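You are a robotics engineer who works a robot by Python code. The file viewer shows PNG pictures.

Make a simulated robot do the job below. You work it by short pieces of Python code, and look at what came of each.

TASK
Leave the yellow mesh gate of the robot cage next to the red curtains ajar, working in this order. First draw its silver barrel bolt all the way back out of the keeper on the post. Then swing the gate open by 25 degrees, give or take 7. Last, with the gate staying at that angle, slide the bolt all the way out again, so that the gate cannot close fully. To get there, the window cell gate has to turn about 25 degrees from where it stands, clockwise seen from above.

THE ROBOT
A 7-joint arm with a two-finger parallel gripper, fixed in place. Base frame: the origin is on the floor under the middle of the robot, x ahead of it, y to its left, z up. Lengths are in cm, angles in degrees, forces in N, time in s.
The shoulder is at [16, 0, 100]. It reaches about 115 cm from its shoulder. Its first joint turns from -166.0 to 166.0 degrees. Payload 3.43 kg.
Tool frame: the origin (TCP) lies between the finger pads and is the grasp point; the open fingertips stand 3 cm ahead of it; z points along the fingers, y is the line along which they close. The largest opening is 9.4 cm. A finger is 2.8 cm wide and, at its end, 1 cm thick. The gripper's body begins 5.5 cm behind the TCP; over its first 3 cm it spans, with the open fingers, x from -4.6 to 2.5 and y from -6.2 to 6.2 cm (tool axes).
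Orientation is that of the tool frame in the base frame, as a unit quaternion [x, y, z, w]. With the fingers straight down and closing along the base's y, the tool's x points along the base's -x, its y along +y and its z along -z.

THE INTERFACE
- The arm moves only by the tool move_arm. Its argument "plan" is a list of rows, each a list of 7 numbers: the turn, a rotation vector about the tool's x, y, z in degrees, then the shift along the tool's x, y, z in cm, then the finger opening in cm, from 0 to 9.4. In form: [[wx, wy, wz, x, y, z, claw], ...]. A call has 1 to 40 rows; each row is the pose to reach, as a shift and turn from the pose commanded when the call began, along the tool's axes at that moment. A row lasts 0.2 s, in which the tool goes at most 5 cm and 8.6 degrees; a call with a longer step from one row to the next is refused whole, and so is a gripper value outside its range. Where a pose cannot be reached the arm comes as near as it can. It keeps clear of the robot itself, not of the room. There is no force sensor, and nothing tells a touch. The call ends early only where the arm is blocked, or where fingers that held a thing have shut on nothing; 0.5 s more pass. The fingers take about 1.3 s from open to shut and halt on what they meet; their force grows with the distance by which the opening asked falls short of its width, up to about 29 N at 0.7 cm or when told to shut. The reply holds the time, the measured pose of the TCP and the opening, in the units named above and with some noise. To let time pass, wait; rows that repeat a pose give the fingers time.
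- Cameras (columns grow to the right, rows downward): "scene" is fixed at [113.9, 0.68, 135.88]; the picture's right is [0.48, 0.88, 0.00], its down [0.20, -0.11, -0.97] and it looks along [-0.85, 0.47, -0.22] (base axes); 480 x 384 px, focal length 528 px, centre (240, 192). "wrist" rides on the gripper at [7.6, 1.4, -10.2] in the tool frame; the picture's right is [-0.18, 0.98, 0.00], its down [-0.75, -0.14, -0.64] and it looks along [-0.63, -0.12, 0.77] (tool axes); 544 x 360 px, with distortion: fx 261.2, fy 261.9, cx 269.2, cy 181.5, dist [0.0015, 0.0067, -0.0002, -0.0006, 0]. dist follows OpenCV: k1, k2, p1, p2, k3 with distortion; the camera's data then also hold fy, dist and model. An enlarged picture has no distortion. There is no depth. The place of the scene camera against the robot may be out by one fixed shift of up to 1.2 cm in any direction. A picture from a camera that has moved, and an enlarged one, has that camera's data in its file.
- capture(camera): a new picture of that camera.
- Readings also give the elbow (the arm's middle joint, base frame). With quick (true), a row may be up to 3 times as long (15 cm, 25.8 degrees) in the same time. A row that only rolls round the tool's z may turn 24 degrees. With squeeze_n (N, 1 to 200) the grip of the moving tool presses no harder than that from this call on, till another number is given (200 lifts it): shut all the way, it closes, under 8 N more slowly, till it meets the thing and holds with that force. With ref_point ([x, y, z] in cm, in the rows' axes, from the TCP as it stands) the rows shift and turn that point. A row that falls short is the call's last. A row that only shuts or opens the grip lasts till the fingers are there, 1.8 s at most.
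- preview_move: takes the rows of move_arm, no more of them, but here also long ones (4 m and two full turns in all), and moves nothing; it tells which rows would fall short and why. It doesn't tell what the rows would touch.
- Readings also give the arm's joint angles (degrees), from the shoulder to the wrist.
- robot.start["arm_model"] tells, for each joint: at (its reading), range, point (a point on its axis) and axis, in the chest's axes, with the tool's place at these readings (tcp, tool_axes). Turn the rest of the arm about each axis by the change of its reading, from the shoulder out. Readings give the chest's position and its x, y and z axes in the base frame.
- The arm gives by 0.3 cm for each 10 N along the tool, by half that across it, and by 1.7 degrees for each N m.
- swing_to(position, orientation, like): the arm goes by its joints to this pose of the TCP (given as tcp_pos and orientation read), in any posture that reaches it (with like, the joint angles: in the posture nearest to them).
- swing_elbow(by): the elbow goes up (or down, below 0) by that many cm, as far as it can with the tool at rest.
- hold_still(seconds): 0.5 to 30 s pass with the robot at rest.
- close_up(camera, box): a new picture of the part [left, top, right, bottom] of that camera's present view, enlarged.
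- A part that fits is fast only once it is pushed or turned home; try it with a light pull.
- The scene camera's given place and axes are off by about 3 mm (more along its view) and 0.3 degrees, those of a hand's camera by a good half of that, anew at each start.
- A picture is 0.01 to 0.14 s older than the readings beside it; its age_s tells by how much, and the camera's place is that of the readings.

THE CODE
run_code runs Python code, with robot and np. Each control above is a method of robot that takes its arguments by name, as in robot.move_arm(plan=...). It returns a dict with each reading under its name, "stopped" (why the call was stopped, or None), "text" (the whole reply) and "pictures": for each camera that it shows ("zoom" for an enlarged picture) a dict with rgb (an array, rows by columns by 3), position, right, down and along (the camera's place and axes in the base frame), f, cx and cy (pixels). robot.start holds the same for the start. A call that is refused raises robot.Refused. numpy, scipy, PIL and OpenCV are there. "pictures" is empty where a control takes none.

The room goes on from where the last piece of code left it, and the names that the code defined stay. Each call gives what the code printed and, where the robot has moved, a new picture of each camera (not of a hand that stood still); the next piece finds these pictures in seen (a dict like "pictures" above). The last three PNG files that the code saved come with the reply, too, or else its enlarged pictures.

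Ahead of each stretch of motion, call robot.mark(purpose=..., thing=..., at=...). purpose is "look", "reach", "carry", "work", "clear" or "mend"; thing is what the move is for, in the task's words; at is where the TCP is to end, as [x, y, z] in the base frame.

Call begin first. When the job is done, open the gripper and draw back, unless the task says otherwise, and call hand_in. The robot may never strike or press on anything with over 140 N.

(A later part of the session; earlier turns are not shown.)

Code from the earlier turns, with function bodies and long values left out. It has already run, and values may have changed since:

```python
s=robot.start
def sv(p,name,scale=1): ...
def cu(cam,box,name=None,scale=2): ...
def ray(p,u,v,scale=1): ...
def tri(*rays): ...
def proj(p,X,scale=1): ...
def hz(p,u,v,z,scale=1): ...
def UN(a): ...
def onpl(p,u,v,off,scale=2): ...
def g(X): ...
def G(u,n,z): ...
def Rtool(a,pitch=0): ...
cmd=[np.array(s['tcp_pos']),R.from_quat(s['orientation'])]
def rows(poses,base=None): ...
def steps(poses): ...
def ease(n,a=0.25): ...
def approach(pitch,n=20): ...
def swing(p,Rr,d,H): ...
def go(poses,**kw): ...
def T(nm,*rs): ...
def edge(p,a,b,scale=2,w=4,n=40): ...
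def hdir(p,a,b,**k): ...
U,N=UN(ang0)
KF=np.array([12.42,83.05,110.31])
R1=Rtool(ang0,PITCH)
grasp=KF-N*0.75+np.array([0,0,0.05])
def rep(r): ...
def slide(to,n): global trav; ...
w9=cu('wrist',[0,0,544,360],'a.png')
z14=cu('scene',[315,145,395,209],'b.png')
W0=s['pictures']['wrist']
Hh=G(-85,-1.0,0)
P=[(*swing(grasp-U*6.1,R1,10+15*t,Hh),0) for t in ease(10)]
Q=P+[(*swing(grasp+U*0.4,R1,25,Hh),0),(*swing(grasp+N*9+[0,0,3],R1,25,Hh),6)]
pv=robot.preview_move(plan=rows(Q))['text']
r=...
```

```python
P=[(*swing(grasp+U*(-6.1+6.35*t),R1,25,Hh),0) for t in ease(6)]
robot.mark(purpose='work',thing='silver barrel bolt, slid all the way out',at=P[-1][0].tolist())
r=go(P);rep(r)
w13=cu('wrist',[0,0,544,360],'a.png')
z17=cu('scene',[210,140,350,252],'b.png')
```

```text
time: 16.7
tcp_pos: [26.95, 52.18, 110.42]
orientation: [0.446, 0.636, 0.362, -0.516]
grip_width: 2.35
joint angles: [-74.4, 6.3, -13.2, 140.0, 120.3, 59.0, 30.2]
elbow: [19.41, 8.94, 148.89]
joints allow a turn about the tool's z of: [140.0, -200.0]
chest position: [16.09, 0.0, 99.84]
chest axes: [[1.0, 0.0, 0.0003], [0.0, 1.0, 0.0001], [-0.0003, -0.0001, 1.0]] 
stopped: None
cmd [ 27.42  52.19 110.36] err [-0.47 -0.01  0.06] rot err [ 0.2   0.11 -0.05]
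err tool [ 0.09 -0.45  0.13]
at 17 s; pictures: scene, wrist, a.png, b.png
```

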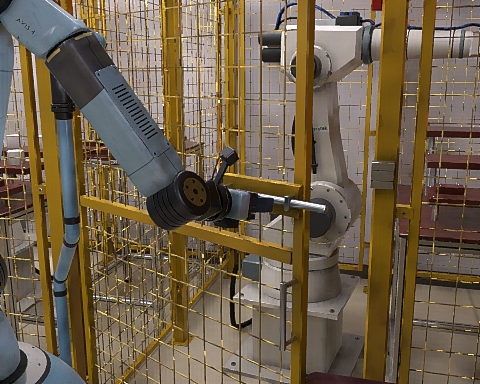

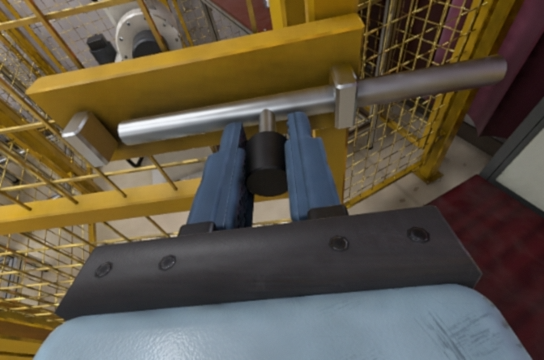

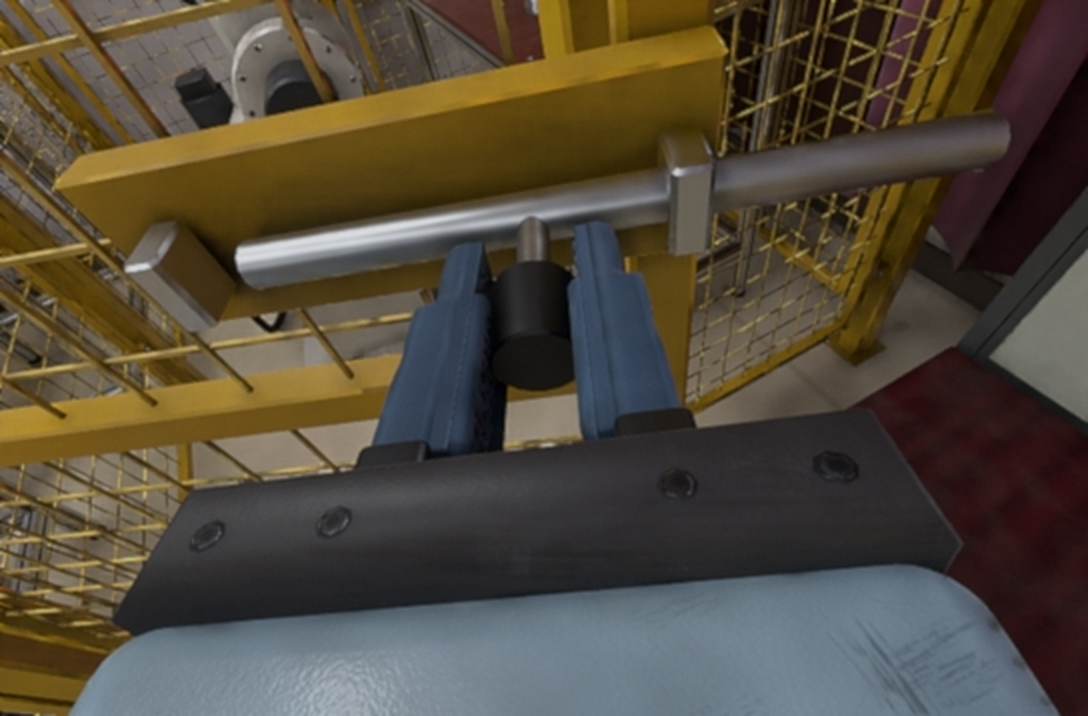

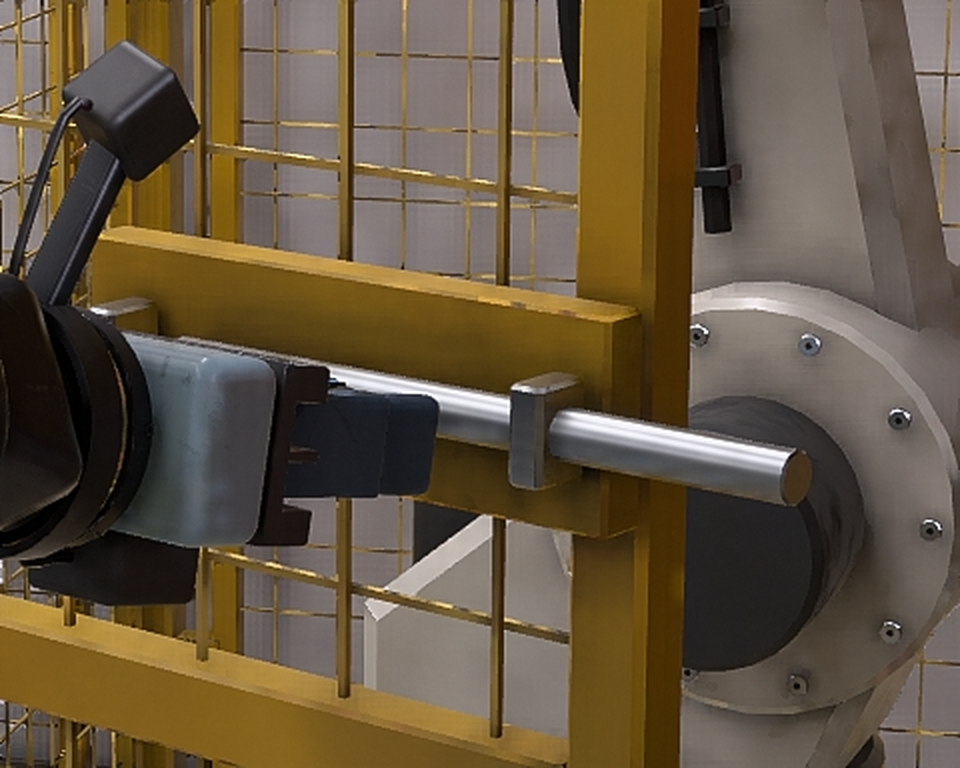

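```python
P=[(cmd[0].copy(),cmd[1],4.8)]
for t in ease(6):
    P.append((*swing(grasp+U*(0.25+2.0*t**3)+N*10*t+np.array([0,0,2*t+4*t*t]),R1,25,Hh),4.8+4.6*min(t,1)))
pv=robot.preview_move(plan=rows(P))['text'];print(pv,steps(P))
if 'every row' in pv:
    robot.mark(purpose='clear',thing='knob of the silver barrel bolt',at=P[-1][0].tolist())
    r=go(P)
    w14=cu('wrist',[0,0,544,360],'a.png')
    z18=cu('scene',[210,140,350,252],'b.png')
```

```text
every row is in reach (np.float64(2.812324399661711), np.float64(0.0))
time: 18.9
tcp_pos: [32.7, 43.41, 116.52]
orientation: [0.446, 0.635, 0.362, -0.517]
grip_width: 9.41
joint angles: [-66.1, -4.7, -18.9, 141.0, 101.5, 61.6, 43.0]
elbow: [17.61, -0.71, 149.78]
joints allow a turn about the tool's z of: [130.0, -210.0]
chest position: [16.05, -0.04, 99.76]
chest axes: [[1.0, 0.0, -0.0004], [0.0, 1.0, 0.0], [0.0004, 0.0, 1.0]] 
stopped: None
cmd [ 32.67  43.45 116.36] err [ 0.03 -0.04  0.16] rot err [0.21 0.25 0.04]
at 19 s; pictures: scene, wrist, a.png, b.png
```

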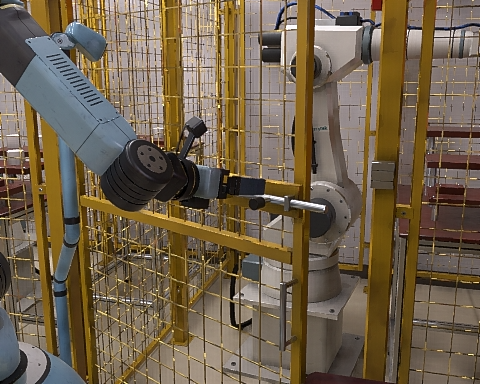

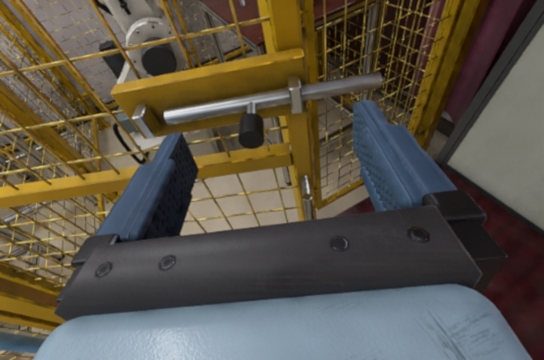

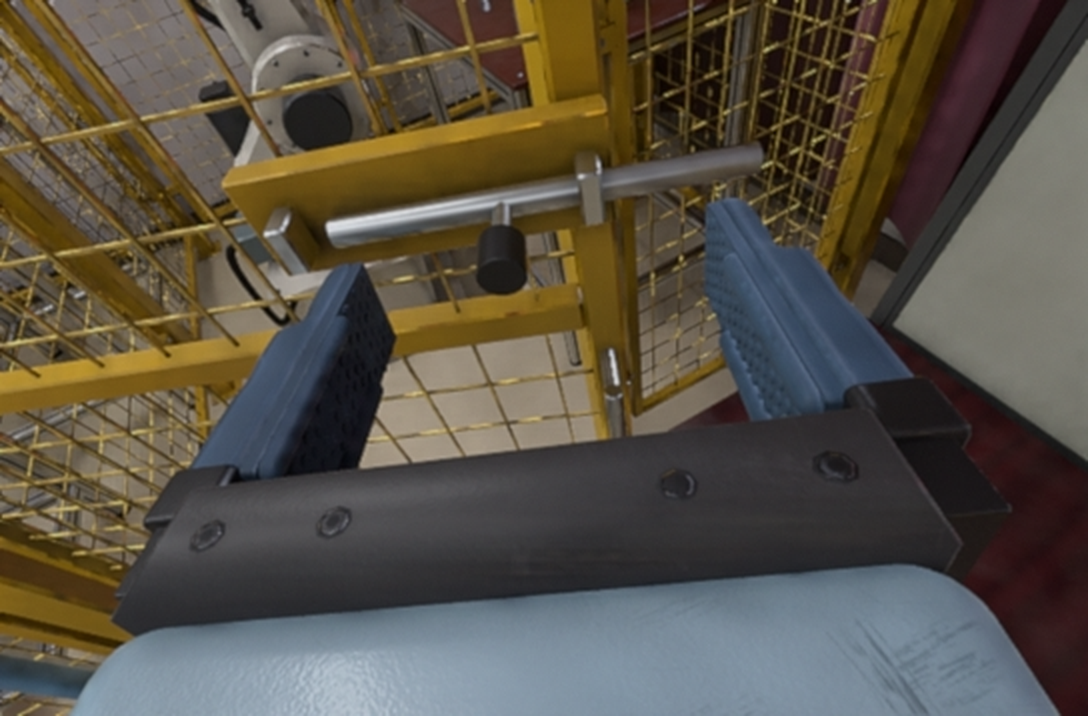

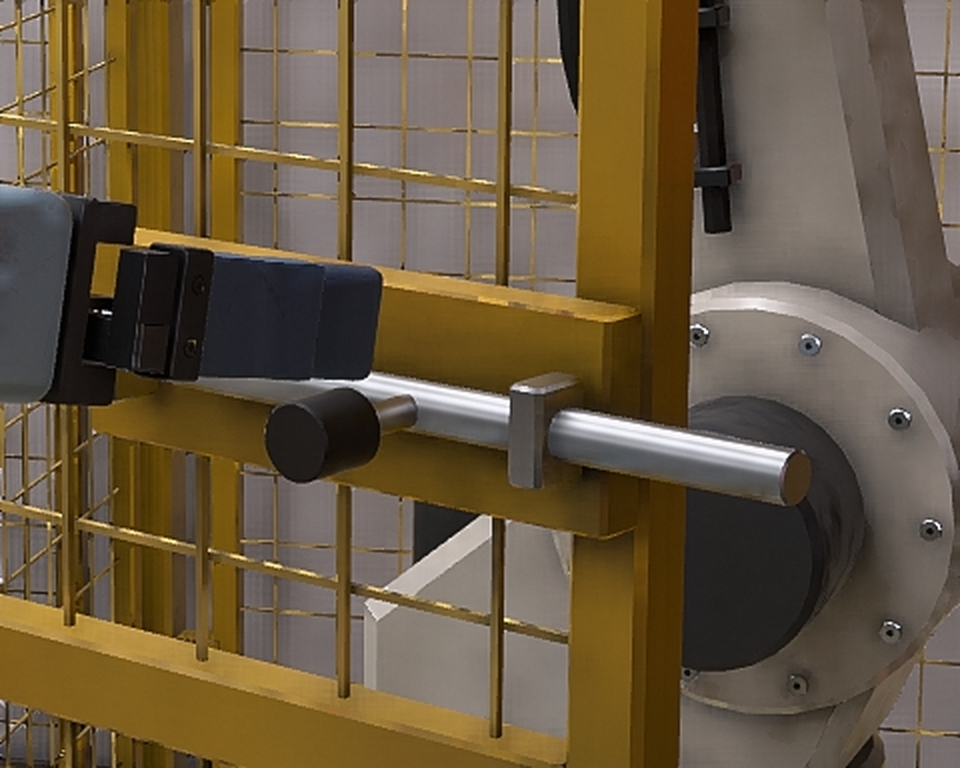

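```python
Kf,e=tri(ray(z18,294,443,2),ray(w14,501,275,2))
a=lambda X:np.degrees(np.arctan2(*(X-Hh)[1::-1]))
print(Kf,e,'turn',a(KF)-a(Kf),'radius',np.linalg.norm((KF-Hh)[:2]),np.linalg.norm((Kf-Hh)[:2]))
print('plate top',hdir(w14,(240,166),(520,109),w=3))
```

```text
[ 27.33  51.32 110.38] [0.03, 0.03] turn 25.037772214755357 radius 80.92145883509515 80.80270112289051
plate top (np.float64(19.62), array([239.88, 165.39]), array([520.04, 109.22]), 37)
at 19 s; pictures: none, as the robot has not moved
```

Request:
hand_in()

```text
Handed in.
```

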